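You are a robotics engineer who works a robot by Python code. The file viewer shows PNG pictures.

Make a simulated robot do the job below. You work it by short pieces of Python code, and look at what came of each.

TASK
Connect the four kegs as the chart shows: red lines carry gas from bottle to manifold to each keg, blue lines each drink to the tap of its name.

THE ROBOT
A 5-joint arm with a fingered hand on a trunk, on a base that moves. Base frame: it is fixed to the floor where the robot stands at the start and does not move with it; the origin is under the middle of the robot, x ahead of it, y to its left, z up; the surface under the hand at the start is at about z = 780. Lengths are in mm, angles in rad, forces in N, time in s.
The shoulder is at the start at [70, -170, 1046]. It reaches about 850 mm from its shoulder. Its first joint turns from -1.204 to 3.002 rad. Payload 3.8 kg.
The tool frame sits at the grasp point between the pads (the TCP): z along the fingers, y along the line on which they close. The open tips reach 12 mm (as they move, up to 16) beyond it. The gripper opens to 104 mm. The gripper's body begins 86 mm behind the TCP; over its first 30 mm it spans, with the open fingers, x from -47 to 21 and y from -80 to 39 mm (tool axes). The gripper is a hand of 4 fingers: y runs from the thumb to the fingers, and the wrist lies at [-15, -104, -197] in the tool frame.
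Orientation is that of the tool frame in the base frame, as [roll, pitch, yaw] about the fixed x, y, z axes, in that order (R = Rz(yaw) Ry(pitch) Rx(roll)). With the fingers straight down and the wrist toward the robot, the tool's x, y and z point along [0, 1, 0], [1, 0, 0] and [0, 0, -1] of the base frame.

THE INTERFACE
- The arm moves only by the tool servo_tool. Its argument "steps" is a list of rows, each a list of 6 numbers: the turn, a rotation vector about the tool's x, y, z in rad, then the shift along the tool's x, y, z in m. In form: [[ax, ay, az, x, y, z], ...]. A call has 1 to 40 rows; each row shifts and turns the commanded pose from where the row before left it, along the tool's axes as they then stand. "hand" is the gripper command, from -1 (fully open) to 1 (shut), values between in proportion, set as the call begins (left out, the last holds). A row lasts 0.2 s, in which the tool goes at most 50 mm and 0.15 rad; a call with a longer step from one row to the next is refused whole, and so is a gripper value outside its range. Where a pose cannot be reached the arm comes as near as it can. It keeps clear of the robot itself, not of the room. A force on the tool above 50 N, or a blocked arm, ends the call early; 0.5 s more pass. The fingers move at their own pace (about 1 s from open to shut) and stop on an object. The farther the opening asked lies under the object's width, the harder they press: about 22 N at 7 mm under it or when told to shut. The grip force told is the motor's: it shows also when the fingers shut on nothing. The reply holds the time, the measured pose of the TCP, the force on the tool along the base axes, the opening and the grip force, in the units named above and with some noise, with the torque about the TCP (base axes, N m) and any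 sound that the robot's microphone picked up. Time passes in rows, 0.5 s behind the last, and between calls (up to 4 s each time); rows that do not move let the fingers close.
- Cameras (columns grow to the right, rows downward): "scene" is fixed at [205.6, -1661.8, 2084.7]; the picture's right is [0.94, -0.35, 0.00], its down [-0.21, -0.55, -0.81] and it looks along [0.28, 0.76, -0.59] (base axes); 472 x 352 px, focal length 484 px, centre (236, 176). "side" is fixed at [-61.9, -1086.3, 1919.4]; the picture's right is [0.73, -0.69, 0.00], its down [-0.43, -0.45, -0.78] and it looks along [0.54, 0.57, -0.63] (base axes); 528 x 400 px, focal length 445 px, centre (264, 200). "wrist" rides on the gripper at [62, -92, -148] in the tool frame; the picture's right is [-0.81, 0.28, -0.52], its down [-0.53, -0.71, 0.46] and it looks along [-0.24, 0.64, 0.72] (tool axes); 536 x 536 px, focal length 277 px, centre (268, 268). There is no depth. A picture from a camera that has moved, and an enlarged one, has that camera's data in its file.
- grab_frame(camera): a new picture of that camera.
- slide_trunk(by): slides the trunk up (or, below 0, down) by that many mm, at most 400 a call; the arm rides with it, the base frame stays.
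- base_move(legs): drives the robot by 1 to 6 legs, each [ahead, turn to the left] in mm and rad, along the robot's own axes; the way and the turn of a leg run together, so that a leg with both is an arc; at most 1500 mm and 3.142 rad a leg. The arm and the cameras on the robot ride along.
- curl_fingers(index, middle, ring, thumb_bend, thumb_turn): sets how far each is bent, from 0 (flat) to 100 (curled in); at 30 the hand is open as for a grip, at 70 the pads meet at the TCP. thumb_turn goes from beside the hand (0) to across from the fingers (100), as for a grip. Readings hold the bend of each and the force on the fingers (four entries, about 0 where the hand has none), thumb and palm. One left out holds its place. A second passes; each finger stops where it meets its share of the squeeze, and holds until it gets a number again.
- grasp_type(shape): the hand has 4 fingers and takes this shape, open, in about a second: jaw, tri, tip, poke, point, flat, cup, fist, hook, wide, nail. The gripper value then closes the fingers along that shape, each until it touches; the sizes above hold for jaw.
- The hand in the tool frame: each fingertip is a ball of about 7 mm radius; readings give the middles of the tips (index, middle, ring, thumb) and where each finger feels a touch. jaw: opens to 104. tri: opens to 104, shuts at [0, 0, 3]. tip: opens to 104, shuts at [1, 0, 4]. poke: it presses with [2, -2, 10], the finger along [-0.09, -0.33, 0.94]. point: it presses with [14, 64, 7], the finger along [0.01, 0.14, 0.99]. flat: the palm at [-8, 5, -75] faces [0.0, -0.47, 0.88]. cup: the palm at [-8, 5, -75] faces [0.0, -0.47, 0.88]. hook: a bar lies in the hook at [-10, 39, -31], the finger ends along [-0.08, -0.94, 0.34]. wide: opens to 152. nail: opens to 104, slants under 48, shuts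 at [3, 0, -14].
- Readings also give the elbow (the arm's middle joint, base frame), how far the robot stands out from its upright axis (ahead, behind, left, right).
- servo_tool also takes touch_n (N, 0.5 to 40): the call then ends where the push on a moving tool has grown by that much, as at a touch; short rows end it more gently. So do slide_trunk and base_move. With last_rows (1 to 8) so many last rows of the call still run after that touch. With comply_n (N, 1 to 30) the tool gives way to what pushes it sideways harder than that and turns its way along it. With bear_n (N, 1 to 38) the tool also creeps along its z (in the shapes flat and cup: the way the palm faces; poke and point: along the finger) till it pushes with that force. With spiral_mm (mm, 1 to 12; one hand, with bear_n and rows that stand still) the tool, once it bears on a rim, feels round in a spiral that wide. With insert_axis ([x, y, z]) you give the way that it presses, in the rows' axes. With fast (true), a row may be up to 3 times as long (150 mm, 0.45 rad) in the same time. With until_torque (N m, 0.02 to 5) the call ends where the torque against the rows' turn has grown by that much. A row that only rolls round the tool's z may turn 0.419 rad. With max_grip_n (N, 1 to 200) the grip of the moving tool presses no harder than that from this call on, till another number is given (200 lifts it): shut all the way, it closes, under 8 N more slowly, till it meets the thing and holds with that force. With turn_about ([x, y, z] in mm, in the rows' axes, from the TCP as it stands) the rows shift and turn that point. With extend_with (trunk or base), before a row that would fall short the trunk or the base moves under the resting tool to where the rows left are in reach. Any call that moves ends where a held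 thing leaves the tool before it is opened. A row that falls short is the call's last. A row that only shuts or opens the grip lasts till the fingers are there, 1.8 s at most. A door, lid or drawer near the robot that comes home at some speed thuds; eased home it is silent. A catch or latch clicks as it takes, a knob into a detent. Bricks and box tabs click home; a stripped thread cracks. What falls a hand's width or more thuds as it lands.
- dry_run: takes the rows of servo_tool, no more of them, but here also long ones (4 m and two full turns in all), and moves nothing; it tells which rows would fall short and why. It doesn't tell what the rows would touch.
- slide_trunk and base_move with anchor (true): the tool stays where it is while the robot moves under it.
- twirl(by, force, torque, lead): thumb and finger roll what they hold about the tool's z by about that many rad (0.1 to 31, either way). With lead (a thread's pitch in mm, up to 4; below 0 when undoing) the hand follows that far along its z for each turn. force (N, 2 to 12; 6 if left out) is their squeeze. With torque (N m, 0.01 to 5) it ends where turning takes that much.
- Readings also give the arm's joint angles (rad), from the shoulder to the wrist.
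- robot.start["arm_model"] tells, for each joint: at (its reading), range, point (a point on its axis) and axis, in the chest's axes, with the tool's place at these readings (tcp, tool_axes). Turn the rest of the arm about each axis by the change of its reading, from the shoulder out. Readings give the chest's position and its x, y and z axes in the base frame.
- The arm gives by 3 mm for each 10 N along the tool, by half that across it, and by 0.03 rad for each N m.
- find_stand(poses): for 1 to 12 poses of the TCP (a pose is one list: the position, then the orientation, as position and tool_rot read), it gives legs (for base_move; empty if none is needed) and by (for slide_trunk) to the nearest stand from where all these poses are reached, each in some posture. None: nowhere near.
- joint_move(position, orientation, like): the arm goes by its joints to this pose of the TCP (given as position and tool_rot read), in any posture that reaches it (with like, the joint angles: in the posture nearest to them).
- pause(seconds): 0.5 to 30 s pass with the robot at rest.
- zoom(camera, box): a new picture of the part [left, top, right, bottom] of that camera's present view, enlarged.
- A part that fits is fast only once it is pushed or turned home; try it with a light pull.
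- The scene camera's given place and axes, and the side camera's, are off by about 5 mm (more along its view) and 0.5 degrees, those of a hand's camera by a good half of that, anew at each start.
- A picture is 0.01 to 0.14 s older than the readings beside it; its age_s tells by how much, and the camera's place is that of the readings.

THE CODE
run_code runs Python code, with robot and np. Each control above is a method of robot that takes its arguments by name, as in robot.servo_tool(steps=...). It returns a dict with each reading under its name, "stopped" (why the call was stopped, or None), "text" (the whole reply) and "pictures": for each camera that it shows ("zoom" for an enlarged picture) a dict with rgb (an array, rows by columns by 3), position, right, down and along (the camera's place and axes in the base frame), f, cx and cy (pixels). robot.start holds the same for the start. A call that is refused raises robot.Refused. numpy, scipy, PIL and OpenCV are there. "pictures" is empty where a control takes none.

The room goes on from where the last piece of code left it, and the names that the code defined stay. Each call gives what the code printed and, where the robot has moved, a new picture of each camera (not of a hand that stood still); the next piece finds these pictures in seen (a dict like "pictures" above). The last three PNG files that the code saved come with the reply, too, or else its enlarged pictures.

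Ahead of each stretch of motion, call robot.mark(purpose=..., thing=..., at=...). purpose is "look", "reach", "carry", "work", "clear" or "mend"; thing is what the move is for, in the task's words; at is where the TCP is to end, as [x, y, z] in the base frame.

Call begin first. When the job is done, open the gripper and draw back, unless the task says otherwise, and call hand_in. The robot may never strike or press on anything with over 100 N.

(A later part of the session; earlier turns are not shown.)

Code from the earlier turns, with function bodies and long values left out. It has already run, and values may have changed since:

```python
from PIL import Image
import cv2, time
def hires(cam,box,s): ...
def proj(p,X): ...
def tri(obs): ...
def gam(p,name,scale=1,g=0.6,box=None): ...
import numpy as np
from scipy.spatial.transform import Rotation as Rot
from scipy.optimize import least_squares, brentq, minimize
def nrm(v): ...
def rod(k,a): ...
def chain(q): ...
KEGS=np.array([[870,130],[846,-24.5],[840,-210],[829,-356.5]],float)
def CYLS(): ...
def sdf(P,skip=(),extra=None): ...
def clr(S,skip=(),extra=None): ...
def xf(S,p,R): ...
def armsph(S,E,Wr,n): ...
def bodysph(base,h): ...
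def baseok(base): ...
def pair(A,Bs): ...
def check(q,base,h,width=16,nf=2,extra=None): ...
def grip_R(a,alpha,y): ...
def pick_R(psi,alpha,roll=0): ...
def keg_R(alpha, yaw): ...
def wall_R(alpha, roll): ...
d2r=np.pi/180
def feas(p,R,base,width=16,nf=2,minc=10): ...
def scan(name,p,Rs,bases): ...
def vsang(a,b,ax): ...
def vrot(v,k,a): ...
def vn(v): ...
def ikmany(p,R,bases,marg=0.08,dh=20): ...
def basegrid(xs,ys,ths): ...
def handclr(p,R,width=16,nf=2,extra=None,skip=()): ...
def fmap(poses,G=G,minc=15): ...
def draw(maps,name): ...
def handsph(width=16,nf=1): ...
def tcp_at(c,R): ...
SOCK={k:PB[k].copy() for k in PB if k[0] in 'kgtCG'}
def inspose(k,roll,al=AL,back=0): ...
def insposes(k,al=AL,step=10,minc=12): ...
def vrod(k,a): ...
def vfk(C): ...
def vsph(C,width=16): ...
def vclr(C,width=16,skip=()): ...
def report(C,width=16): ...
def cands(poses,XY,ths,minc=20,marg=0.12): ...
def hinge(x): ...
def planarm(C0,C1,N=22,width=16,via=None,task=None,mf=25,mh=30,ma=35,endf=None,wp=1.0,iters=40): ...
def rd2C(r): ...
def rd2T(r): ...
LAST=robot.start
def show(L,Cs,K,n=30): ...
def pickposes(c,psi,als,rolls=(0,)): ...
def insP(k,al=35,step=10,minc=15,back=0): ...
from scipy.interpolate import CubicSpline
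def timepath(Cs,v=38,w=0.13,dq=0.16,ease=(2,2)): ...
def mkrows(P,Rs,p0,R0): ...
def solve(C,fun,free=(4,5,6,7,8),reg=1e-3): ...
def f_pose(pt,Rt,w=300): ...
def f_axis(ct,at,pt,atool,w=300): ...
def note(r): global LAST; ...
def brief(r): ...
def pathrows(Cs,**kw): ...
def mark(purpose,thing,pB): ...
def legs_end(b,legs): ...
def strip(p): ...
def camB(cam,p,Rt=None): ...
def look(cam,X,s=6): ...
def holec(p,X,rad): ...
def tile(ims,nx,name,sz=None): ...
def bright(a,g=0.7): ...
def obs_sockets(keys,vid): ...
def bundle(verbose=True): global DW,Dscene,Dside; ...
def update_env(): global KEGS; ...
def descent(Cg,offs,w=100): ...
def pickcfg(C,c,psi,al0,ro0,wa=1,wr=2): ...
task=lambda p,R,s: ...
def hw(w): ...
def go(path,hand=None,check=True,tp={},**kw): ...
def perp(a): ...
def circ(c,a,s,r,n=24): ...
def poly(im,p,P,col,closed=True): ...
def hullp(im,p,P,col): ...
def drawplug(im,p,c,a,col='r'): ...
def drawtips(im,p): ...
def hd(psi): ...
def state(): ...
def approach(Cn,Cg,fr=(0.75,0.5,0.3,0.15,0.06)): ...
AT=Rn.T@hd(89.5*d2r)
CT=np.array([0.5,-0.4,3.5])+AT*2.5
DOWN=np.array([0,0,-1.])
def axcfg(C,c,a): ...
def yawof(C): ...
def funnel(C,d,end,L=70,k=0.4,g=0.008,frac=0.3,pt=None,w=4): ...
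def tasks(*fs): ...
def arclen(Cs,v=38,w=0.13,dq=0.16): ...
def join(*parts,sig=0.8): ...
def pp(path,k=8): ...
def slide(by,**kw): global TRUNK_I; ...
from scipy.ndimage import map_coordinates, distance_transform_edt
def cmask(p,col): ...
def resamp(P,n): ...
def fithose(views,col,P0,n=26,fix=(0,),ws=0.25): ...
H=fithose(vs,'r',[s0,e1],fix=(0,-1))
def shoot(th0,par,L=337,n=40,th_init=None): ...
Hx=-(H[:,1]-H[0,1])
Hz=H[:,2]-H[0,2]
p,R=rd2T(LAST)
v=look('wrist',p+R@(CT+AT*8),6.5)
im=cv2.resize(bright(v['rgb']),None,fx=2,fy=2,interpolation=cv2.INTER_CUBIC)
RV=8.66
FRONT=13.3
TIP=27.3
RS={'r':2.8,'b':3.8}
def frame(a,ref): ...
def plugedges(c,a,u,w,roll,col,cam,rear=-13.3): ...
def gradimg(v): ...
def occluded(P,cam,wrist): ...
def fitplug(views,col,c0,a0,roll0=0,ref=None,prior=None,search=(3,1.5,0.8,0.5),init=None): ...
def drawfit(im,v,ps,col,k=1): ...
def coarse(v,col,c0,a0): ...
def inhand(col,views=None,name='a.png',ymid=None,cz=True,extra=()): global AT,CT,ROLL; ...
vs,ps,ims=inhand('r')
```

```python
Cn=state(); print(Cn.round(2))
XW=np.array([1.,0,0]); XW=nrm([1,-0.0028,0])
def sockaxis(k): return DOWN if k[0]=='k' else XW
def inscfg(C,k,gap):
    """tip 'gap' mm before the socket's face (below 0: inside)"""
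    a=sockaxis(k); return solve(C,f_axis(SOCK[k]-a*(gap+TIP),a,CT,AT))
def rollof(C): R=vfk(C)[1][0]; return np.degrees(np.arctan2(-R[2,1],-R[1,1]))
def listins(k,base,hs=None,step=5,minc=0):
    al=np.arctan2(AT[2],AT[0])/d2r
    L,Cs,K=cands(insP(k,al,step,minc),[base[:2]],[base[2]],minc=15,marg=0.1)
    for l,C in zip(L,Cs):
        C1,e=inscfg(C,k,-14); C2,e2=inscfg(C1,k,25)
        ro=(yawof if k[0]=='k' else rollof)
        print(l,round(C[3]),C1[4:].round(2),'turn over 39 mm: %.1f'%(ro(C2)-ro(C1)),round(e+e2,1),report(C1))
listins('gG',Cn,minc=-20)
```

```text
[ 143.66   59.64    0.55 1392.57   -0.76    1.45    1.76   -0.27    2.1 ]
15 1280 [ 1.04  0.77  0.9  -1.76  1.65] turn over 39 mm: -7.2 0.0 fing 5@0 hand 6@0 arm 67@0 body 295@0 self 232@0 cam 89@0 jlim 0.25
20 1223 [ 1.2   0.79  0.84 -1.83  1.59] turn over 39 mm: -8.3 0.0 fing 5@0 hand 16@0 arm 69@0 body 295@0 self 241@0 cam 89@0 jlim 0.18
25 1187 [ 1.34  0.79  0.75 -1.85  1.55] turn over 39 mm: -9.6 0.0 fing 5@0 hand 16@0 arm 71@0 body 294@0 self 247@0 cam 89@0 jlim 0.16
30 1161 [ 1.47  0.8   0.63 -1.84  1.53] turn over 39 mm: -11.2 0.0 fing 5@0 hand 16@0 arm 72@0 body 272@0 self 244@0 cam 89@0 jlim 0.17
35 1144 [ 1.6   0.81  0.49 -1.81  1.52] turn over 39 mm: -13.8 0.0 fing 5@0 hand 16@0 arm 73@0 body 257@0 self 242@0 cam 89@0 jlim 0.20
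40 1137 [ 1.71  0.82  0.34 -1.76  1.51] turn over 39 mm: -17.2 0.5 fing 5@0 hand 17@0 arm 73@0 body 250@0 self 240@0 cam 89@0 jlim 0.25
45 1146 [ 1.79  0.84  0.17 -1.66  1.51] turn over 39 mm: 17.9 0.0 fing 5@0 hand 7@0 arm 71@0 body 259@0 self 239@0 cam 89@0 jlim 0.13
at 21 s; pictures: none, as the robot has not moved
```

```python
def listins(k,base,step=5,minc=0,j1max=0.3):
    al=np.arctan2(AT[2],AT[0])/d2r
    L,Cs,K=cands(insP(k,al,step,minc),[base[:2]],[base[2]],minc=15,marg=0.1)
    for l,C in zip(L,Cs):
        if C[4]>j1max: continue
        C1,e=inscfg(C,k,-14); C2,e2=inscfg(C1,k,25)
        ro=(yawof if k[0]=='k' else rollof); c=vclr(C1)
        print('  ',l,round(C[3]),C1[4:].round(2),'turn %.1f'%(ro(C2)-ro(C1)),round(e+e2,1),'hand %.0f arm %.0f'%(c['hand'].min(),c['arm'].min()))
for d,t in ((0,15),(0,25),(70,0),(70,15),(130,0)):
    b=legs_end(Cn,[[d,t*d2r]])[-1]; print(d,t,b.round(2)); listins('gG',b,step=10,minc=-5)
```

```text
0 15 [143.66  59.64   0.81]
0 25 [143.66  59.64   0.99]
70 0 [203.38  96.16   0.55]
70 15 [197.95 103.52   0.81]
130 0 [254.57 127.46   0.55]
at 21 s; pictures: none, as the robot has not moved
```

```python
for d,t in ((0,15),(70,0),(130,0),(130,-15)):
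    b=legs_end(Cn,[[d,t*d2r]])[-1]; print(d,t,b.round(2)); listins('gG',b,step=8,minc=-30)
for t in (0,10,20):
    b=legs_end(Cn,[[0,t*d2r]])[-1]; print('keg',t); listins('kGg',b,step=10,minc=10,j1max=1)
```

```text
0 15 [143.66  59.64   0.81]
70 0 [203.38  96.16   0.55]
   62 1339 [-1.05  1.98  0.81  0.97 -1.87] turn 12.9 0.0 hand -3 arm 58
   70 1083 [-0.85  2.11  0.24  1.69 -1.65] turn 30.1 0.0 hand -13 arm 55
   70 1274 [-0.93  1.95  0.72  1.17 -1.83] turn 15.3 0.0 hand -11 arm 52
130 0 [254.57 127.46   0.55]
   -10 1387 [ 0.28  0.91  1.51 -1.84  1.93] turn -4.5 0.0 hand -14 arm 56
   70 1367 [-0.98  1.79  0.87  1.   -2.  ] turn 12.8 0.0 hand -11 arm 49
   78 1319 [-0.87  1.75  0.79  1.18 -1.95] turn 14.7 0.0 hand -23 arm 45
   86 1035 [-0.57  1.98  0.29  1.84 -1.58] turn 32.2 14.3 hand -23 arm 51
   86 1263 [-0.75  1.73  0.71  1.36 -1.88] turn 18.3 0.0 hand -23 arm 45
   94 1065 [-0.49  1.88  0.43  1.75 -1.58] turn 28.5 15.2 hand -15 arm 51
   94 1191 [-0.6   1.74  0.62  1.53 -1.77] turn 34.5 0.0 hand -17 arm 47
130 -15 [262.13 112.25   0.29]
   62 986 [-0.8   2.45  0.29  1.76 -1.58] turn 17.4 0.0 hand -1 arm 61
   62 1311 [-0.96  2.22  1.1   0.83 -1.84] turn 9.9 0.0 hand -3 arm 58
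   70 1031 [-0.67  2.35  0.63  1.54 -1.59] turn 14.9 0.0 hand -11 arm 56
   70 1227 [-0.81  2.19  1.03  1.06 -1.78] turn 12.1 0.0 hand -10 arm 53
keg 0
   -60 1154 [ 0.04  1.22  2.04 -1.43 -0.02] turn -3.8 0.0 hand 48 arm 135
   -10 1470 [-0.2   0.82  1.1   0.39 -0.52] turn 5.8 0.0 hand 60 arm 148
   0 1411 [-0.32  1.01  1.21  0.47 -0.38] turn 8.1 0.0 hand 58 arm 138
   10 1364 [-0.39  1.16  1.2   0.65 -0.28] turn 8.0 0.0 hand 55 arm 115
   20 772 [0.03 2.15 0.78 1.33 0.74] turn -5.8 0.0 hand 41 arm 24
   20 1313 [-0.42  1.3   1.14  0.88 -0.21] turn 6.5 0.0 hand 44 arm 91
   30 850 [0.01 2.   0.82 1.44 0.56] turn -4.7 0.0 hand 17 arm 63
   30 1248 [-0.41  1.44  1.05  1.12 -0.13] turn 4.6 0.0 hand 19 arm 70
keg 10
   -80 1186 [-0.11  1.32  1.89 -1.75  0.29] turn -3.3 0.0 hand 45 arm 94
   -70 1248 [-0.46  1.46  1.91 -1.53  0.61] turn -7.3 0.0 hand 45 arm 120
   -60 1312 [-1.05  1.85  1.84 -1.38  1.27] turn -4.8 0.0 hand 48 arm 142
   10 1453 [-0.33  0.97  0.74  0.95 -0.42] turn 7.2 0.0 hand 55 arm 116
   20 1398 [-0.41  1.11  0.76  1.11 -0.34] turn 6.6 0.0 hand 43 arm 92
   30 792 [-0.03  2.07  0.3   1.79  0.64] turn -6.0 0.0 hand 16 arm 11
   30 1336 [-0.45  1.24  0.72  1.32 -0.28] turn 5.5 0.0 hand 19 arm 72
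keg 20
   -90 1306 [-0.37  1.24  1.61 -1.73  0.64] turn -10.3 0.0 hand 34 arm 80
   -80 1328 [-0.6   1.33  1.69 -1.57  0.81] turn -15.6 0.0 hand 45 arm 103
   -70 1345 [-0.92  1.52  1.73 -1.44  1.11] turn -20.9 0.0 hand 45 arm 126
   10 1478 [-0.2   0.89  0.18  1.3  -0.45] turn 7.9 0.0 hand 55 arm 117
   20 1426 [-0.33  1.    0.27  1.42 -0.39] turn 6.4 0.0 hand 42 arm 93
   30 1360 [-0.41  1.13  0.28  1.6  -0.32] turn 5.1 0.0 hand 18 arm 73
at 21 s; pictures: none, as the robot has not moved
```

```python
src6=r'''
def sdfg(P,sph=None):
    def f(P):
        d=sdf(P,extra=POSTS())[0].min(1)
        if sph is not None: d=np.minimum(d,(np.linalg.norm(P[:,None]-sph[None,:,:3],axis=2)-sph[None,:,3]).min(1))
        return d
    n=len(P); D=f(np.vstack([P,P+[.05,0,0],P+[0,.05,0],P+[0,0,.05]])).reshape(4,n); g=(D[1:]-D[0]).T/.05
    return D[0],g/(np.linalg.norm(g,axis=1,keepdims=True)+1e-9)
def POSTS():
    c=[[SOCK[k][0],SOCK[k][1],13,960,992] for k in SOCK if k[0]=='k']
    for k in KEGS: c+=[[k[0],k[1],63,780,957],[k[0],k[1],57,780,964]]
    return np.array(c,float)
class Rod:
    w=4.4e-7; ratio=150; mu=0.5
    def __init__(s,P,L,endc=None):
        """P: hose points from the held plug's cone on; the far plug adds 2 nodes"""
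        n=int(round(L/17)); s.ds=L/n; P=resamp(P,n+1); e=nrm(P[-1]-P[-2]) if endc is None else nrm(endc-P[-1])
        s.X=np.vstack([P[0]-nrm(P[1]-P[0])*20,P,P[-1]+e*21.5,P[-1]+e*35,P[-1]+e*47]); s.l=np.r_[20,np.full(n,s.ds),21.5,13.5,12]
        N=len(s.X); s.r=np.r_[0,0,np.full(n,2.8),8,8,2.8]; s.m=np.r_[0,0,np.full(n,s.ds),s.ratio,0,0]*s.w
        Bm=np.zeros((N-2,N))
        for i in range(1,N-1):
            k=np.sqrt(1/s.ds)*(1.41 if i in (1,n+1) else 10 if i>n+1 else 1); Bm[i-1,i-1]=k/s.l[i-1]; Bm[i-1,i+1]=k/s.l[i]; Bm[i-1,i]=-k/s.l[i-1]-k/s.l[i]
        s.K=np.kron(Bm.T@Bm,np.eye(3)); s.fn=np.zeros(N); s.lam=np.zeros(N-1); s.anchor=None
    def step(s,c,a,sph=None,it=8,visc=2e-8):
        X0=s.X.copy(); X=s.X.copy(); N=len(X); X[0]=c-1.5*a; X[1]=c-21.5*a; free=np.arange(6,3*N); kc=2e-4; ks=2e-3
        if s.anchor is not None:
            c2,a2=s.anchor; X[-4]=c2-21.5*a2; X[-3]=c2; X[-2]=c2+13.5*a2; X[-1]=c2+25.5*a2; free=np.arange(6,3*(N-4))
        for _ in range(it):
            A=s.K.copy(); g=(s.K@X.ravel()).reshape(N,3); g[:,2]+=s.m; g+=visc*(X-X0); A+=np.eye(3*N)*(visc+3e-7)
            d=np.diff(X,axis=0); ln=np.linalg.norm(d,axis=1); t=d/ln[:,None]; J=np.zeros((N-1,N,3)); ii=np.arange(N-1); J[ii,ii]=-t; J[ii,ii+1]=t; J=J.reshape(N-1,-1)
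            A+=ks*J.T@J; g+=(ks*J.T@(ln-s.l)).reshape(N,3)
            dd,nn=sdfg(X,sph); pen=s.r-dd; pen[:3]=-9; fn=kc*hinge(pen); s.fn=0.5*s.fn+0.5*fn
            for i in np.nonzero((pen>-0.3)|(s.fn>1e-7))[0]:
                Pn=np.outer(nn[i],nn[i]); Pt=np.eye(3)-Pn; v=Pt@(X[i]-X0[i]); kf=s.mu*s.fn[i]/(np.linalg.norm(v)+0.05)
                A[3*i:3*i+3,3*i:3*i+3]+=kc*Pn*(pen[i]>-0.3)+kf*Pt; g[i]+=-fn[i]*nn[i]+kf*v
            dx=-np.linalg.solve(A[np.ix_(free,free)],g.ravel()[free]); mx=np.abs(dx).max()
            if mx>5: dx*=5/mx
            X.reshape(-1)[free]+=dx
        s.X=X
    def follow(s,path,CT,AT,hand=True,stepmm=4,rec=6):
        L=arclen(path,v=stepmm,w=0.03,dq=1); n=int(L[-1])+2; t=np.linspace(0,L[-1],n); Cs=np.array([np.interp(t,L,path[:,j]) for j in range(9)]).T
        p,R,Ph,rh=vsph(Cs,12)[:4]; out=[]
        for i in range(n):
            s.step(p[i]+R[i]@CT,R[i]@AT,np.c_[Ph[i],rh] if hand else None)
            if i in np.linspace(0,n-1,rec).round().astype(int): out.append((s.X.copy(),np.c_[Ph[i],rh]))
        return out
    def rest(s,c,a,sph=None,n=30):
        for i in range(n): s.step(c,a,sph)
        return s.X.copy(),sph
    def end(s): return s.X[-3].round(),nrm(s.X[-1]-s.X[-3]).round(2)
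def drawsim(frames,name=None,yr=(-600,500),sc=0.6):
    Wd=int((yr[1]-yr[0])*sc); top=np.full((int(620*sc),Wd,3),255,np.uint8); fr=np.full((int(560*sc),Wd,3),245,np.uint8)
    T=lambda P:np.c_[(yr[1]-P[:,1])*sc,(1020-P[:,0])*sc].astype(np.int32); F=lambda P:np.c_[(yr[1]-P[:,1])*sc,(1330-P[:,2])*sc].astype(np.int32)
    for k in KEGS:
        cv2.circle(top,tuple(int(x) for x in T(np.array([[*k,0]]))[0]),int(66*sc),(150,150,150),1); q=F(np.array([[0,k[1]-66,781],[0,k[1]+66,960]])); cv2.rectangle(fr,tuple(int(x) for x in q[0]),tuple(int(x) for x in q[1]),(150,150,150),1)
    for k,X in SOCK.items():
        for im,f in ((top,T),(fr,F)): cv2.circle(im,tuple(int(x) for x in f(X[None])[0]),3,(0,0,0),1)
    for i,(X,sph) in enumerate(frames):
        col=tuple(int(x) for x in cv2.applyColorMap(np.array([[int(255*i/max(len(frames)-1,1))]],np.uint8),cv2.COLORMAP_JET)[0,0,::-1])
        for im,f in ((top,T),(fr,F)):
            cv2.polylines(im,[f(X)],False,col,1,cv2.LINE_AA); cv2.polylines(im,[f(X[-4:-1])],False,col,5)
            if sph is not None and i==max(j for j,f_ in enumerate(frames) if f_[1] is not None):
                for q,r in zip(f(sph),sph[:,3]): cv2.circle(im,(int(q[0]),int(q[1])),int(r*sc),(0,160,0),1)
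    o=np.vstack([top,fr])
    if name: Image.fromarray(o).save(name)
    return o
'''
open('kin6.py','w').write(src6); exec(src6)
import copy
CT=np.array([0.0,0,3.]); 
Cn=state(); p,R=[x[0] for x in vfk(Cn)[:2]]
rod0=Rod(H,337); rod0.rest(p+R@CT,R@AT); print(rod0.end(),rod0.X[2:-3:3].round().T)
outs=[]
# A: Ginger, yaw about 0, no base or trunk move
CA,e=inscfg(np.r_[Cn[:4],-0.32,1.01,1.21,0.47,-0.38],'kGg',25)
# T: Tonic
for k in ('kTg',):
    print(k); listins(k,Cn,step=10,minc=10,j1max=1)
t0=time.time()
up,e=solve(Cn,lambda p_,R_:np.r_[p_-p-[-10,0,20],100*Rot.from_matrix(R_@R.T).as_rotvec()])
mid,cost=planarm(Cn,CA,N=20,mf=45,mh=45); pp(mid)
rd=copy.deepcopy(rod0); fr=rd.follow(mid,CT,AT); pe,Re=[x[0] for x in vfk(CA)[:2]]; fr.append(rd.rest(SOCK['kGg']+[0,0,13.3],DOWN)); print(rd.end(),time.time()-t0)
drawsim(fr,'a.png',yr=(-600,200))
```

```text
(array([ 746., -440.,  793.]), array([ 0.01, -0.94, -0.34])) [[ 744.  745.  745.  745.  745.  746.  746.]
 [-155. -201. -240. -277. -316. -358. -404.]
 [ 976.  954.  923.  889.  856.  828.  806.]]
kTg
   -90 1012 [ 0.51  1.28  1.72 -1.74 -0.31] turn 2.5 0.0 hand 41 arm 89
   -90 1154 [ 0.05  1.3   1.73 -1.62  0.13] turn -1.8 0.0 hand 41 arm 89
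   -80 1235 [-0.33  1.41  1.75 -1.38  0.48] turn -6.5 0.0 hand 41 arm 107
   -70 1295 [-0.95  1.81  1.7  -1.21  1.17] turn -4.6 0.0 hand 41 arm 129
   -10 1443 [-0.22  0.97  0.67  0.83 -0.37] turn 6.8 0.0 hand 62 arm 150
   0 1385 [-0.32  1.11  0.7   1.   -0.28] turn 6.1 0.0 hand 60 arm 146
   10 815 [-0.12  2.04  0.24  1.66  0.62] turn -5.5 0.0 hand 57 arm 40
   10 1318 [-0.37  1.26  0.66  1.21 -0.19] turn 4.8 0.0 hand 57 arm 142
   20 914 [-0.14  1.87  0.3   1.75  0.42] turn -3.3 0.0 hand 54 arm 115
   20 1223 [-0.37  1.42  0.55  1.48 -0.08] turn 2.8 0.0 hand 55 arm 135
fing 44@0 hand 74@0 arm 137@19 body 295@0 self 253@19 cam 89@0 jlim 0.40 rows 20
[[   0  744 -117  980   -1  100    7    7   39  -92  -76  145  176  -27  210]
 [   3  763 -120  991  -30   95   -9   11   29  -95  -69  143  168   -9  173]
 [   5  775 -123  999  -45   86  -22   19   24  -95  -65  142  162    3  148]
 [   8  793 -129 1012  -59   68  -44   34   18  -92  -59  139  154   21  112]
 [  11  810 -138 1025  -58   48  -66   52   17  -84  -53  135  145   38   74]
 [  14  824 -154 1032  -43   28  -85   70   17  -69  -49  130  135   53   37]
 [  16  833 -167 1037  -28   17  -95   81   18  -56  -45  126  129   61   11]
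 [  19  844 -186 1044    0    0 -100   92   19  -33  -40  120  118   73  -27]]
(array([ 824., -285.,  809.]), array([-0.02,  0.03, -1.  ])) 1.6312801837921143
at 21 s; pictures: a.png
```

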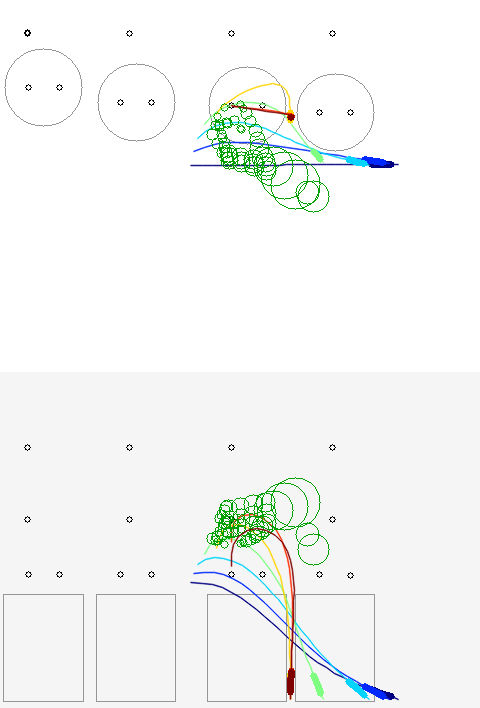

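```python
CA,e=inscfg(np.r_[Cn[:4],-0.32,1.11,0.7,1.0,-0.28],'kTg',25); print(yawof(CA))
outs=[]
def simpath(path,k,rod_,ratio=None,mu=None):
    rd=copy.deepcopy(rod_)
    if ratio is not None: rd.m[-3]=ratio*rd.w
    if mu is not None: rd.mu=mu
    Ci,e=inscfg(path[-1],k,-14); fr=rd.follow(np.vstack([path,Ci]),CT,AT,rec=7); a=sockaxis(k); fr.append(rd.rest(SOCK[k]-13.3*a,a)); print(rd.end()); return fr,rd
mid,cost=planarm(Cn,CA,N=20,mf=45,mh=45); pp(mid)
for ra in (60,200):
    fr,rd=simpath(mid,'kTg',rod0,ra); outs.append(drawsim(fr,yr=(-650,50)))
tile(outs,4,'a.png')
```

```text
4.377903500692354
fing 44@1 hand 74@0 arm 157@14 body 295@0 self 252@19 cam 89@0 jlim 0.40 rows 20
[[   0  744 -117  980   -1  100    7    7   39  -92  -76  145  176  -27  210]
 [   3  771 -128  998  -34   94   -5    9   33  -94  -69  145  160    5  176]
 [   5  785 -141 1012  -50   85  -16   14   30  -94  -65  145  148   25  154]
 [   8  803 -170 1029  -64   68  -36   29   27  -92  -58  142  131   52  119]
 [  11  816 -211 1034  -61   51  -61   49   23  -84  -53  136  115   72   82]
 [  14  826 -256 1037  -45   34  -83   69   18  -70  -47  129   98   89   43]
 [  16  830 -287 1039  -29   21  -93   81   14  -57  -42  125   86   98   17]
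 [  19  832 -333 1044    0    0 -100   94    7  -33  -35  118   69  110  -23]]
(array([ 828., -285.,  824.]), array([-0.61, -0.07, -0.79]))
(array([ 827., -285.,  812.]), array([-0.55, -0.06, -0.83]))
at 21 s; pictures: a.png
```

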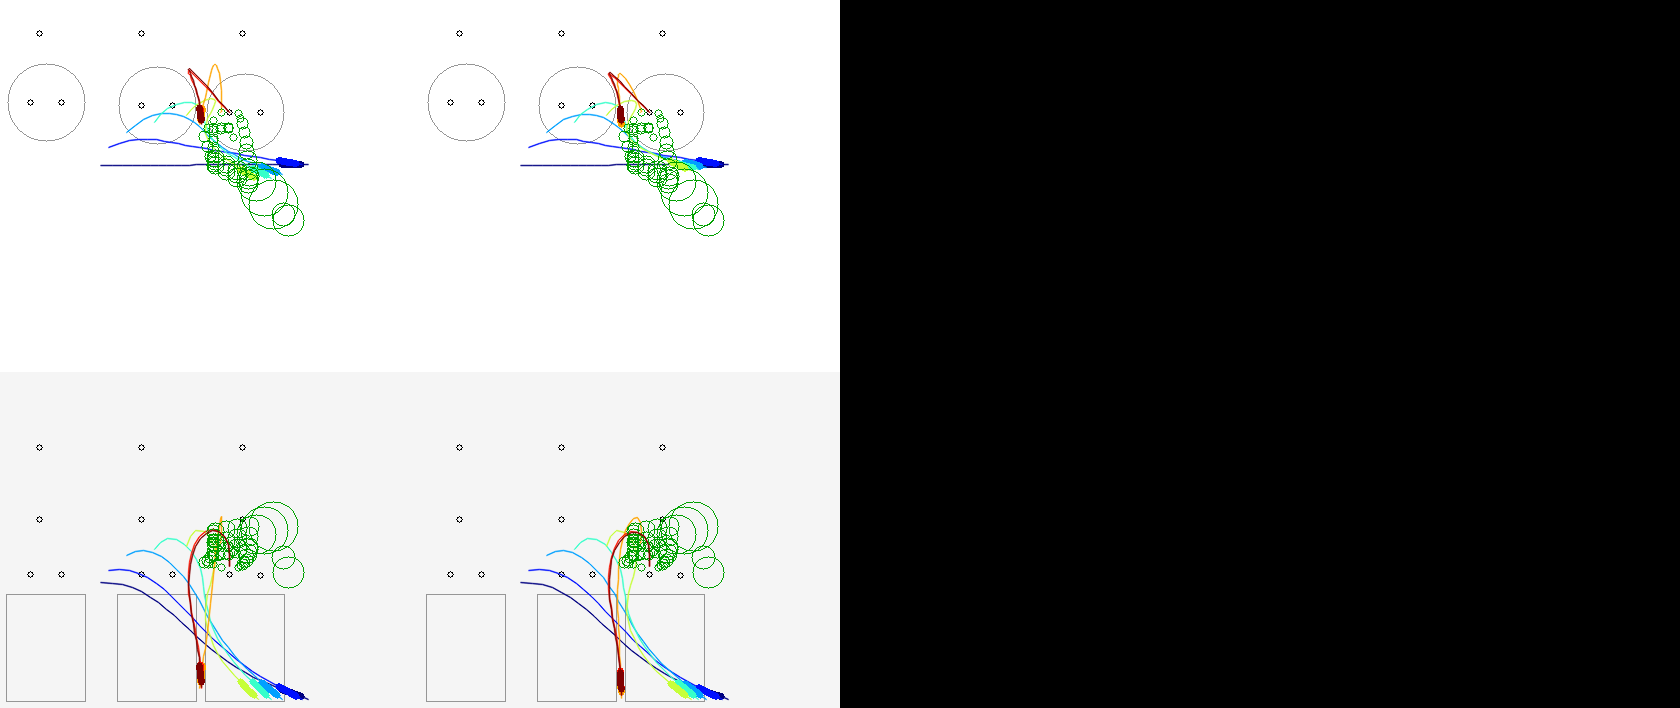

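```python
def axv(az,dip): return np.array([np.cos(az*d2r)*np.cos(dip*d2r),np.sin(az*d2r)*np.cos(dip*d2r),-np.sin(dip*d2r)])
def taskpath(C0,wps,n=36,w=300):
    """wps: list of (centre, axis) after the present one"""
    p,R=[x[0] for x in vfk(C0)[:2]]; c=np.array([p+R@CT]+[x[0] for x in wps],float); a=np.array([R@AT]+[x[1] for x in wps],float)
    L=np.r_[0,np.cumsum(np.sqrt(np.linalg.norm(np.diff(c,axis=0),axis=1)**2+(150*np.linalg.norm(np.diff(a,axis=0),axis=1))**2))]
    sc=CubicSpline(L,c,bc_type='natural'); sa=CubicSpline(L,a,bc_type='natural'); out=[C0]; er=0
    for t in np.linspace(0,L[-1],n)[1:]:
        C,e=solve(out[-1],f_axis(sc(t),nrm(sa(t)),CT,AT,w),reg=0.02); out.append(C); er=max(er,e)
    print('ik err %.1f max joint step %.2f'%(er,np.abs(np.diff(np.array(out)[:,4:],axis=0)).max()))
    return np.array(out)
S_=SOCK['kTg']
pa=taskpath(Cn,[([735,-190,1060],axv(90,35)),([745,-290,1100],axv(85,60)),([805,-330,1085],axv(80,80)),(S_+[0,0,TIP+25],DOWN)]); pp(pa,10)
```

```text
ik err 62.6 max joint step 0.72
fing 44@0 hand 74@0 arm 161@35 body 295@0 self 233@26 cam 89@1 jlim -0.20 rows 32
[[   0  744 -117  980   -1  100    7    7   39  -92  -76  145  176  -27  210]
 [   4  751 -126  994    0   98  -18   14   15  -98  -80  157  189  -58  204]
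 [   8  751 -140 1014    2   91  -42   24   -9  -97  -78  158  202  -88  184]
 [  12  748 -163 1033    5   80  -60   29  -29  -91  -76  158  208 -110  167]
 [  16  745 -194 1047    9   66  -74   29  -47  -83  -75  156  210 -127  151]
 [  19  747 -223 1055   12   56  -82   27  -59  -76  -72  152  208 -135  138]
 [  23  760 -266 1068   12   41  -91   22  -72  -66  -64  145  199 -140  116]
 [  27  777 -318 1099    4   32  -95  -32  -73  -61   12  103  157 -178   37]
 [  31  809 -331 1081    3   15  -99   27  -85  -45  -88  171  175 -122  120]
 [  35  832 -333 1044    0    0 -100   38  -86  -33 -135  205  157 -120  159]]
at 21 s; pictures: none, as the robot has not moved
```

```python
outs=[]
for hf in (1250,):
    Cf,e=inscfg(np.r_[Cn[:3],hf,-0.4,1.45,1.75,-1.35,0.55],'kTg',25); print(hf,e,Cf[4:],yawof(Cf),report(Cf))
    Chi=Cf.copy(); Chi[3]=Cn[3]
    for xb in (700,760):
        task=lambda p,R,s:np.c_[2*hinge(p[:,0]-(xb+hinge(s-0.55)/0.45*(840-xb)+hinge(0.2-s)*300))]
        mid,cost=planarm(Cn,Chi,N=20,mf=45,mh=45,task=task); pp(mid)
        full=np.vstack([mid,Cf])
        for ra in (60,200):
            fr,rd=simpath(full,'kTg',rod0,ra); outs.append(drawsim(fr,yr=(-650,-50)))
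tile(outs,4,'a.png')
```

```text
1250 0.0005443336265324201 [-0.17909825  1.34599024  1.73818756 -1.46992367  0.33324007] -83.95817982728664 fing 64@0 hand 80@0 arm 128@0 body 295@0 self 265@0 cam 89@0 jlim 0.54
fing 44@0 hand 74@0 arm 206@0 body 295@0 self 263@13 cam 89@0 jlim 0.37 rows 17
[[   0  744 -117  980   -1  100    7    7   39  -92  -76  145  176  -27  210]
 [   3  714 -137  966   -5   96  -29   14    6  -99  -78  141  195  -67  176]
 [   5  701 -157  971   -6   86  -50   17  -16  -97  -77  137  204  -90  154]
 [   8  698 -193  995   -6   66  -75   19  -46  -87  -72  134  211 -120  124]
 [  11  714 -231 1033   -5   43  -90   18  -69  -70  -62  132  210 -141   96]
 [  14  756 -270 1085   -2   22  -98   16  -83  -53  -47  132  200 -150   71]
 [  16  788 -295 1124   -1   11  -99   14  -89  -44  -36  133  190 -151   55]
 [  19  832 -333 1187    0    0 -100   10  -94  -33  -18  135  174 -147   33]]
(array([ 784., -534.,  852.]), array([-0.08, -0.32, -0.94]))
(array([ 788., -480.,  809.]), array([-0.03, -0.1 , -0.99]))
fing 44@0 hand 74@0 arm 206@0 body 295@0 self 265@17 cam 89@0 jlim 0.40 rows 16
[[   0  744 -117  980   -1  100    7    7   39  -92  -76  145  176  -27  210]
 [   3  756 -139  988   -3   96  -27   20    8  -98  -71  143  188  -61  178]
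 [   5  759 -158 1001   -2   88  -47   26  -13  -96  -68  141  194  -82  157]
 [   8  760 -192 1026    1   69  -72   29  -42  -86  -62  138  200 -110  127]
 [  11  769 -231 1060    3   47  -88   27  -65  -71  -53  136  200 -130   99]
 [  14  792 -269 1104    4   26  -96   22  -80  -55  -41  135  193 -141   73]
 [  16  809 -295 1136    3   14  -99   18  -87  -45  -32  134  186 -145   57]
 [  19  832 -333 1187    0    0 -100   10  -94  -33  -18  135  174 -147   33]]
(array([ 731., -513.,  852.]), array([-0.16, -0.29, -0.94]))
(array([ 746., -460.,  809.]), array([-0.06, -0.09, -0.99]))
at 21 s; pictures: a.png
```

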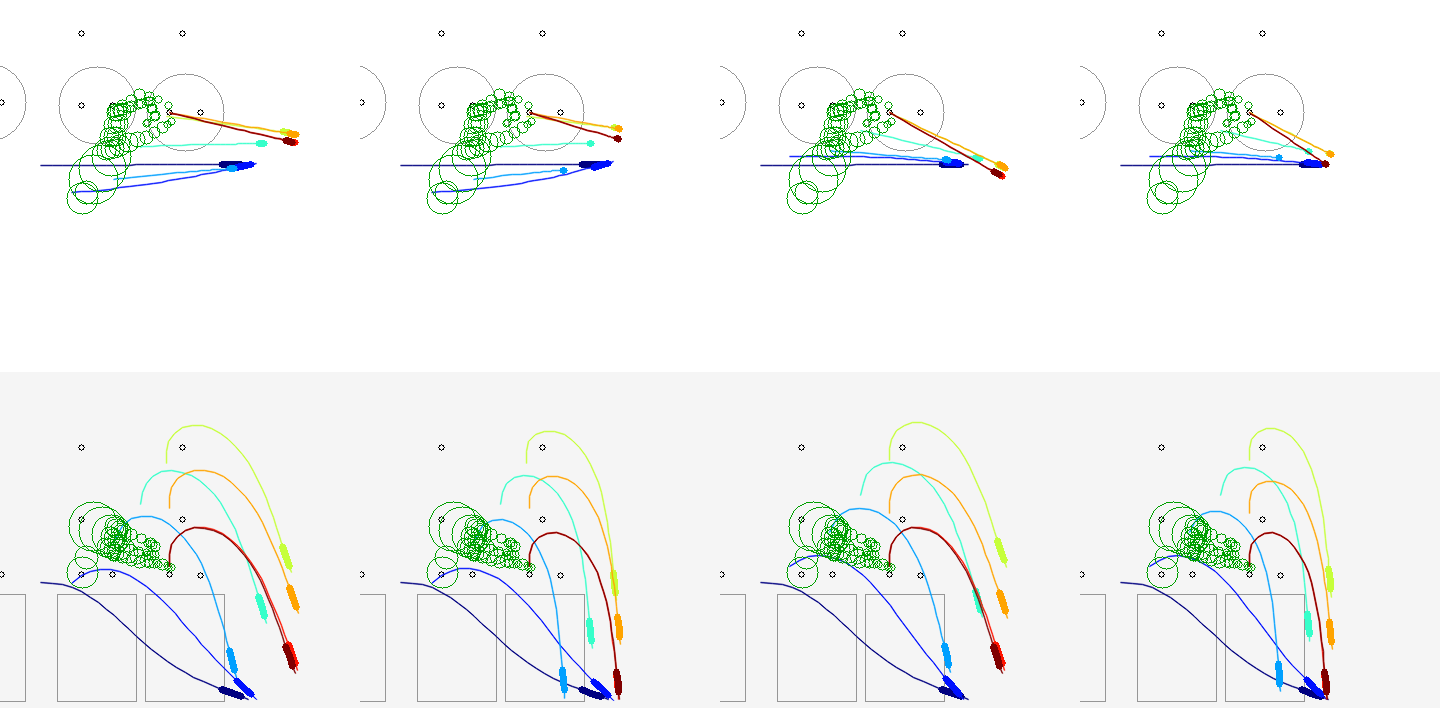

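```python
mark('carry','red line to the TONIC keg GAS post',vfk(Cf)[0][0])
r=go(mid,tp=dict(v=30,w=0.11,ease=(3,4)))
print(r['finger forces'],r.get('touch'))
vs,ps,ims=inhand('r',extra=('side','scene'))
h1=hires('scene',[200,150,300,320],5); gam(h1,'b.png'); h2=hires('side',[260,130,400,330],4); gam(h2,'c.png')
```

```text
t 25.5 stop None | p [ 831.  -328.5 1188.9] F [-1.3  0.1  0. ] T [0.0, 0.02, -0.01] w 12.6 gf 9.7 | base [143.   60.7] 31.45 h 1391.3 q [-0.171  1.344  1.744 -1.484  0.332] | model err [ 1.3 -0.7  0.4] [-0.002  0.002 -0.002]
    {'touch': [[0.2, 8.5, 2.4], None, None, [1.1, -7.9, 3.3]], "joints allow a turn about the tool's z of": [0.0, 0.0]}
   rows 20 miss [-0.5  1.6  1.3] [ 0.07 -0.14 -0.55] dq [-1.27   0.008 -0.002  0.006 -0.014 -0.001]
[8.9, 0.1, 0.0, 0.1, 8.9, 0.1] [[0.2, 8.5, 2.4], None, None, [1.1, -7.9, 3.3]]
plug in hand: c [-1.3 -0.5  5.7] slant 2.4 yaw 2.4 roll 8 tip [26.   0.7  6.8] sd [0.16 0.13 0.17 0.01 0.01 0.02] cost 0.02
at 30 s; pictures: scene, wrist, side, a.png, b.png, c.png
```

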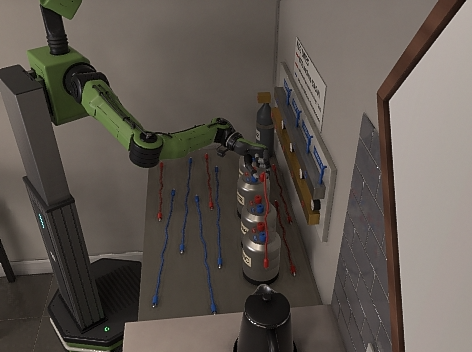

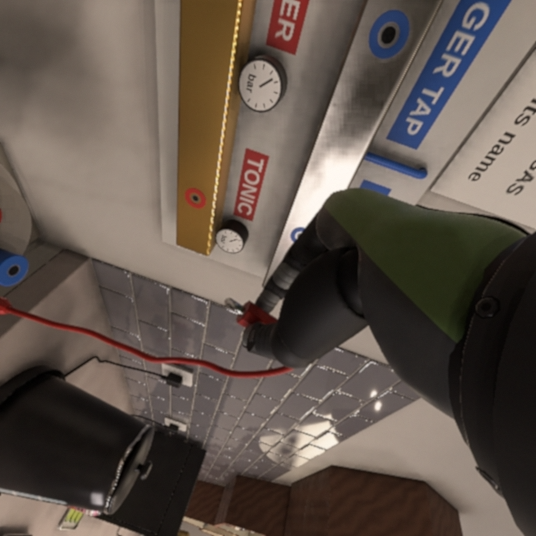

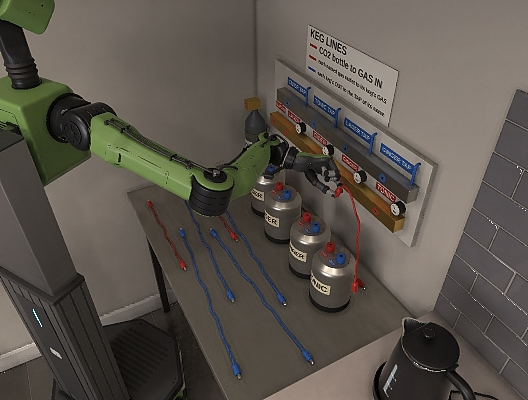

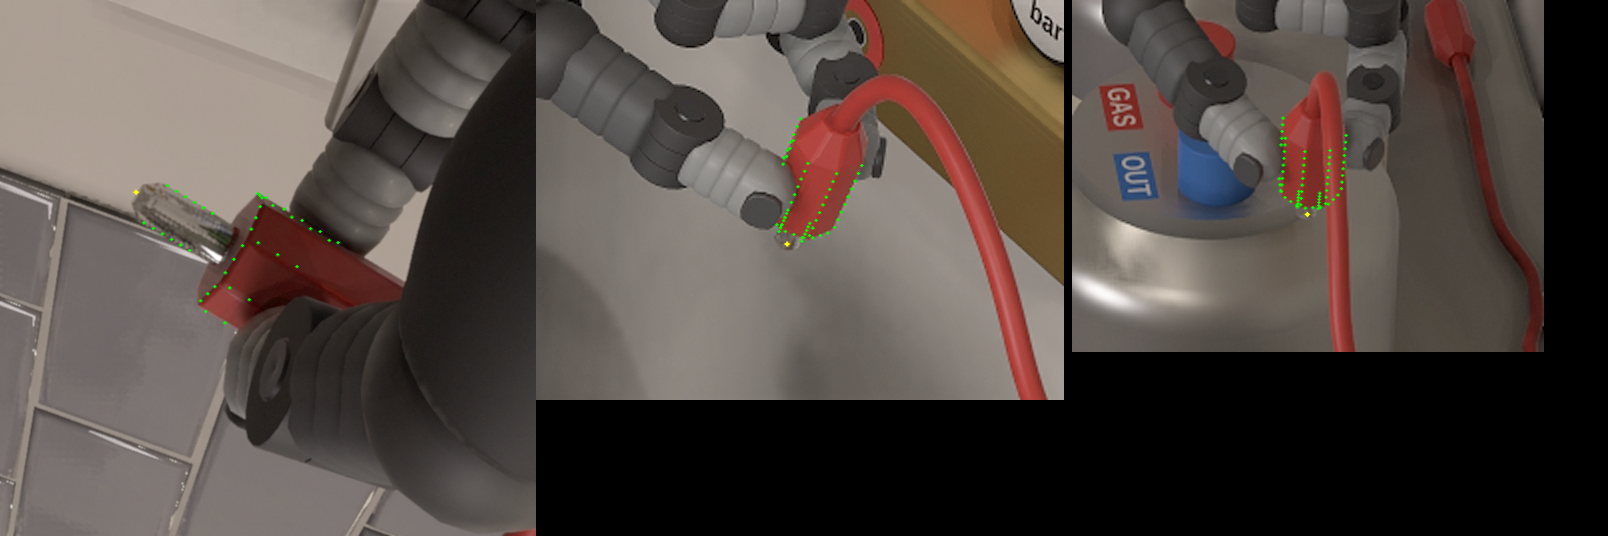

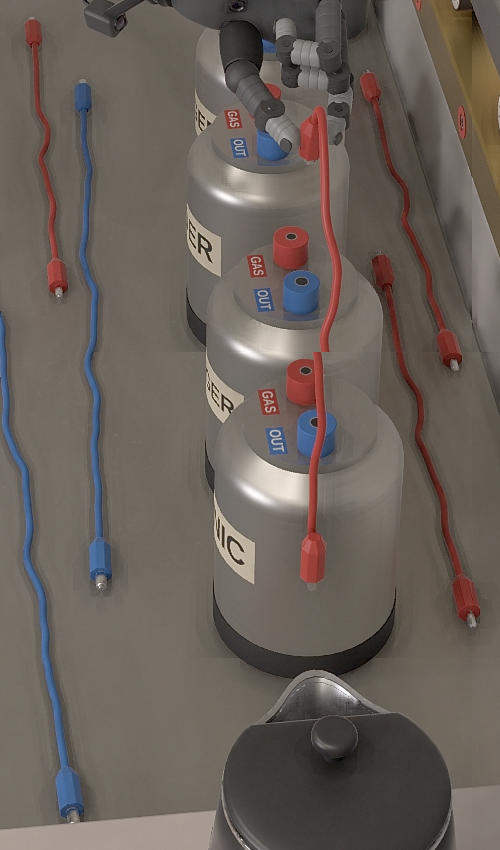

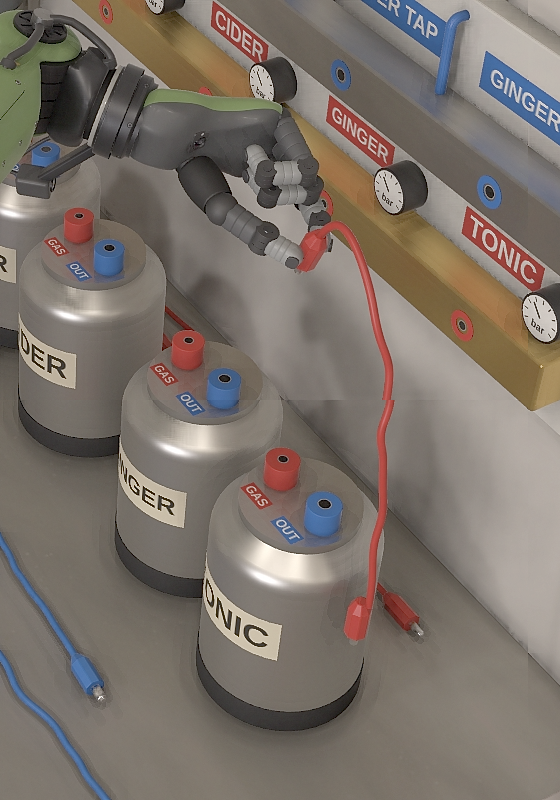

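```python
vs,ps,ims=inhand('r',extra=('side','scene'))
h1=hires('scene',[225,150,300,300],4.5); h2=hires('side',[310,170,400,320],4); tile([bright(h1['rgb']),bright(h2['rgb'])],2,'b.png')
z=robot.zoom(camera='side',box=[255,160,300,194]); print(z['time_s'] if 'time_s' in z else z['text']); gam(z['pictures']['zoom'],'c.png')
```

```text
plug in hand: c [-0.4 -0.7  5.7] slant -9.0 yaw 0.7 roll 7 tip [26.5 -0.4  1.5] sd [0.23 0.14 0.16 0.01 0.02 0.02] cost 0.02
11.73 times; it has an f, cx and cy of its own
at 37 s; pictures: a.png, b.png, c.png
```

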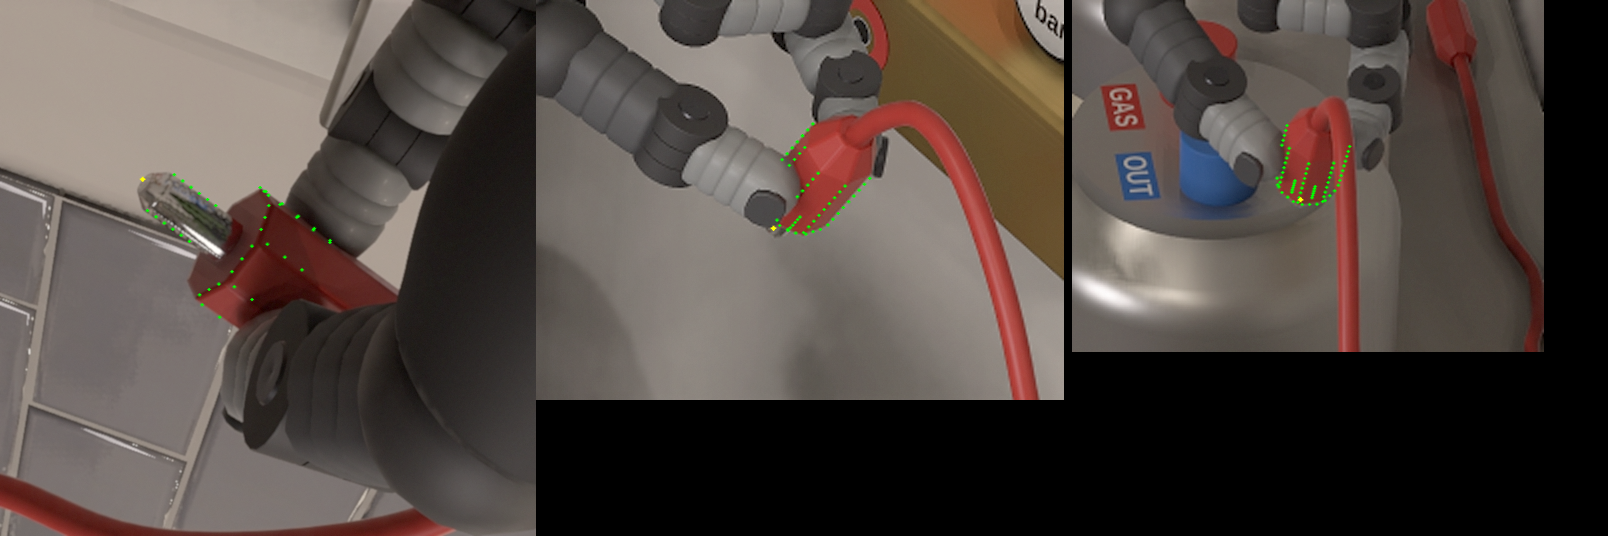

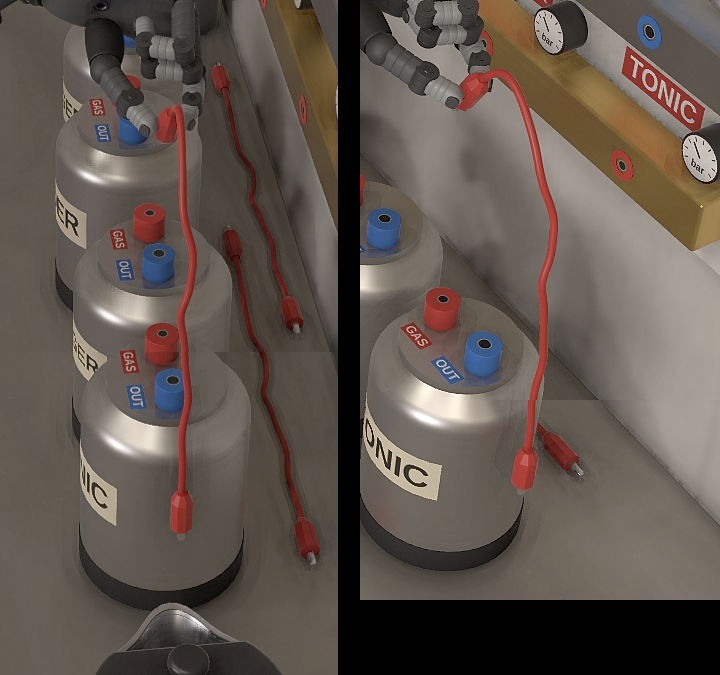

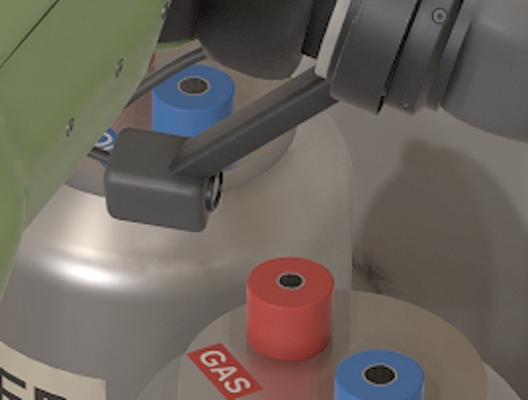

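```python
vs=[camB('scene',h1),camB('side',h2)]
e,err=tri([(vs[0],181,514),(vs[1],524-360,470)]); print(e,err)
e1,err=tri([(vs[0],182,492),(vs[1],527-360,449)]); s0=ps[0]-21.5*ps[1]; print(s0,ps[1])
m1,err=tri([(vs[0],183,150),(vs[1],531-360,110)]); print(m1,err)
H2=fithose(vs,'r',[s0,s0-ps[1]*15,m1,e1],fix=(0,-1),ws=0.15); print(H2.round().T,np.linalg.norm(np.diff(H2,axis=0),axis=1).sum())
th0=-np.arcsin(-ps[1][2]); H2x=np.linalg.norm(H2[:,:2]-H2[0,:2],axis=1); H2z=H2[:,2]-H2[0,2]
for ratio in (100,200,350,600):
    def f(x):
        xx,zz,th,ct=shoot(th0,[x[0]*1e-7,x[0]*1e-7*ratio,0,0],n=25,th_init=np.linspace(th0,1.5,26)); return np.r_[xx-H2x,zz-H2z]
    s=least_squares(f,[4.5],max_nfev=10); print(ratio,s.x,round(s.cost))
```

```text
[ 830.64382244 -447.14343282  917.64469929] [np.float64(1.1074359434681789), np.float64(1.1074359434679282)]
[ 831.33794726 -344.32010046 1206.31901258] [-0.02371735  0.47482929 -0.87975828]
[ 830.62137409 -395.27624485 1212.77124116] [np.float64(1.2106032083675475), np.float64(1.2106032083675973)]
[[ 831.  832.  831.  831.  830.  830.  830.  829.  830.  833.  834.  833.  830.  826.  826.  828.  829.  831.  832.  832.  830.  829.  829.  830.  830.  831.]
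 [-344. -354. -365. -379. -389. -398. -405. -412. -419. -424. -429. -432. -435. -436. -438. -440. -441. -443. -444. -444. -444. -444. -445. -446. -446. -446.]
 [1206. 1216. 1222. 1221. 1213. 1202. 1191. 1179. 1167. 1155. 1142. 1129. 1116. 1103. 1089. 1076. 1063. 1049. 1035. 1022. 1008.  994.  980.  967.  953.  939.]] 340.87542828328395
100 [11.46629657] 110
200 [8.94067287] 144
350 [6.73262811] 177
600 [4.77432279] 207
at 37 s; pictures: none, as the robot has not moved
```

```python
Rod.w=9e-7; Rod.ratio=150
CAMS=np.array([[65,-100,-157,19],[35,-100,-175,14]]); CAMMIN=40
Cn=state(); print(Cn.round(2))
CTn,ATn=CT.copy(),AT.copy()
PIN=np.array([0,0,3.7]); ZT=789.8
for c_ in ([668,-150,ZT],[668,-200,ZT],[668,-100,ZT],[735,-70,ZT]):
    R=pick_R(90*d2r,37*d2r); Cg,e=solve(np.r_[Cn[:3],1200,-0.74,1.37,1.79,-0.12,2.15],f_pose(tcp_at(c_,R),R),free=(3,4,5,6,7,8)); print(c_,Cg[3:].round(2),round(e,2),report(Cg,12))
CT=np.array([0,0,4.5]); AT=np.array([np.cos(35*d2r),0,np.sin(35*d2r)])
listins('gG',Cn,step=4,minc=10)
```

```text
[ 143.77   59.83    0.55 1392.     -0.17    1.34    1.74   -1.48    0.33]
[668, -150, 789.8] [1281.55   -0.74    1.1     1.52    0.16    1.91] 0.0 fing 2@0 hand 48@0 arm 109@0 body 295@0 self 242@0 cam 90@0 jlim 0.41
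[668, -200, 789.8] [1291.23   -0.75    1.09    1.34    0.34    1.9 ] 0.0 fing 2@0 hand 48@0 arm 109@0 body 295@0 self 242@0 cam 90@0 jlim 0.41
[668, -100, 789.8] [1259.19   -0.74    1.13    1.7    -0.02    1.94] 0.0 fing 2@0 hand 48@0 arm 109@0 body 295@0 self 245@0 cam 90@0 jlim 0.41
[735, -70, 789.8] [1179.76   -0.71    1.43    1.77   -0.1     2.24] 0.0 fing 2@0 hand 24@0 arm 96@0 body 288@0 self 271@0 cam 90@0 jlim 0.44
   58 1345 [-1.06  2.07  0.97  0.56 -1.63] turn 12.3 0.0 hand 44 arm 102
   62 1322 [-0.99  2.05  0.95  0.63 -1.63] turn 13.6 0.0 hand 41 arm 101
   66 1296 [-0.93  2.02  0.93  0.7  -1.62] turn 14.9 0.0 hand 38 arm 99
   70 1014 [-0.89  2.26  0.1   1.56 -1.37] turn 39.3 0.3 hand 37 arm 104
   70 1269 [-0.87  2.01  0.9   0.78 -1.6 ] turn 16.3 0.0 hand 35 arm 99
   74 1021 [-0.78  2.22  0.28  1.47 -1.36] turn 34.3 0.0 hand 34 arm 102
   74 1239 [-0.81  1.99  0.87  0.87 -1.57] turn 18.0 0.0 hand 34 arm 98
   78 1038 [-0.71  2.17  0.43  1.38 -1.36] turn 31.7 0.0 hand 34 arm 101
   78 1202 [-0.75  1.99  0.83  0.96 -1.53] turn 20.2 0.0 hand 34 arm 98
   82 1078 [-0.65  2.09  0.6   1.25 -1.39] turn 29.1 0.0 hand 34 arm 100
   82 1144 [-0.68  2.02  0.74  1.09 -1.46] turn 24.3 0.0 hand 34 arm 99
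at 37 s; pictures: none, as the robot has not moved
```

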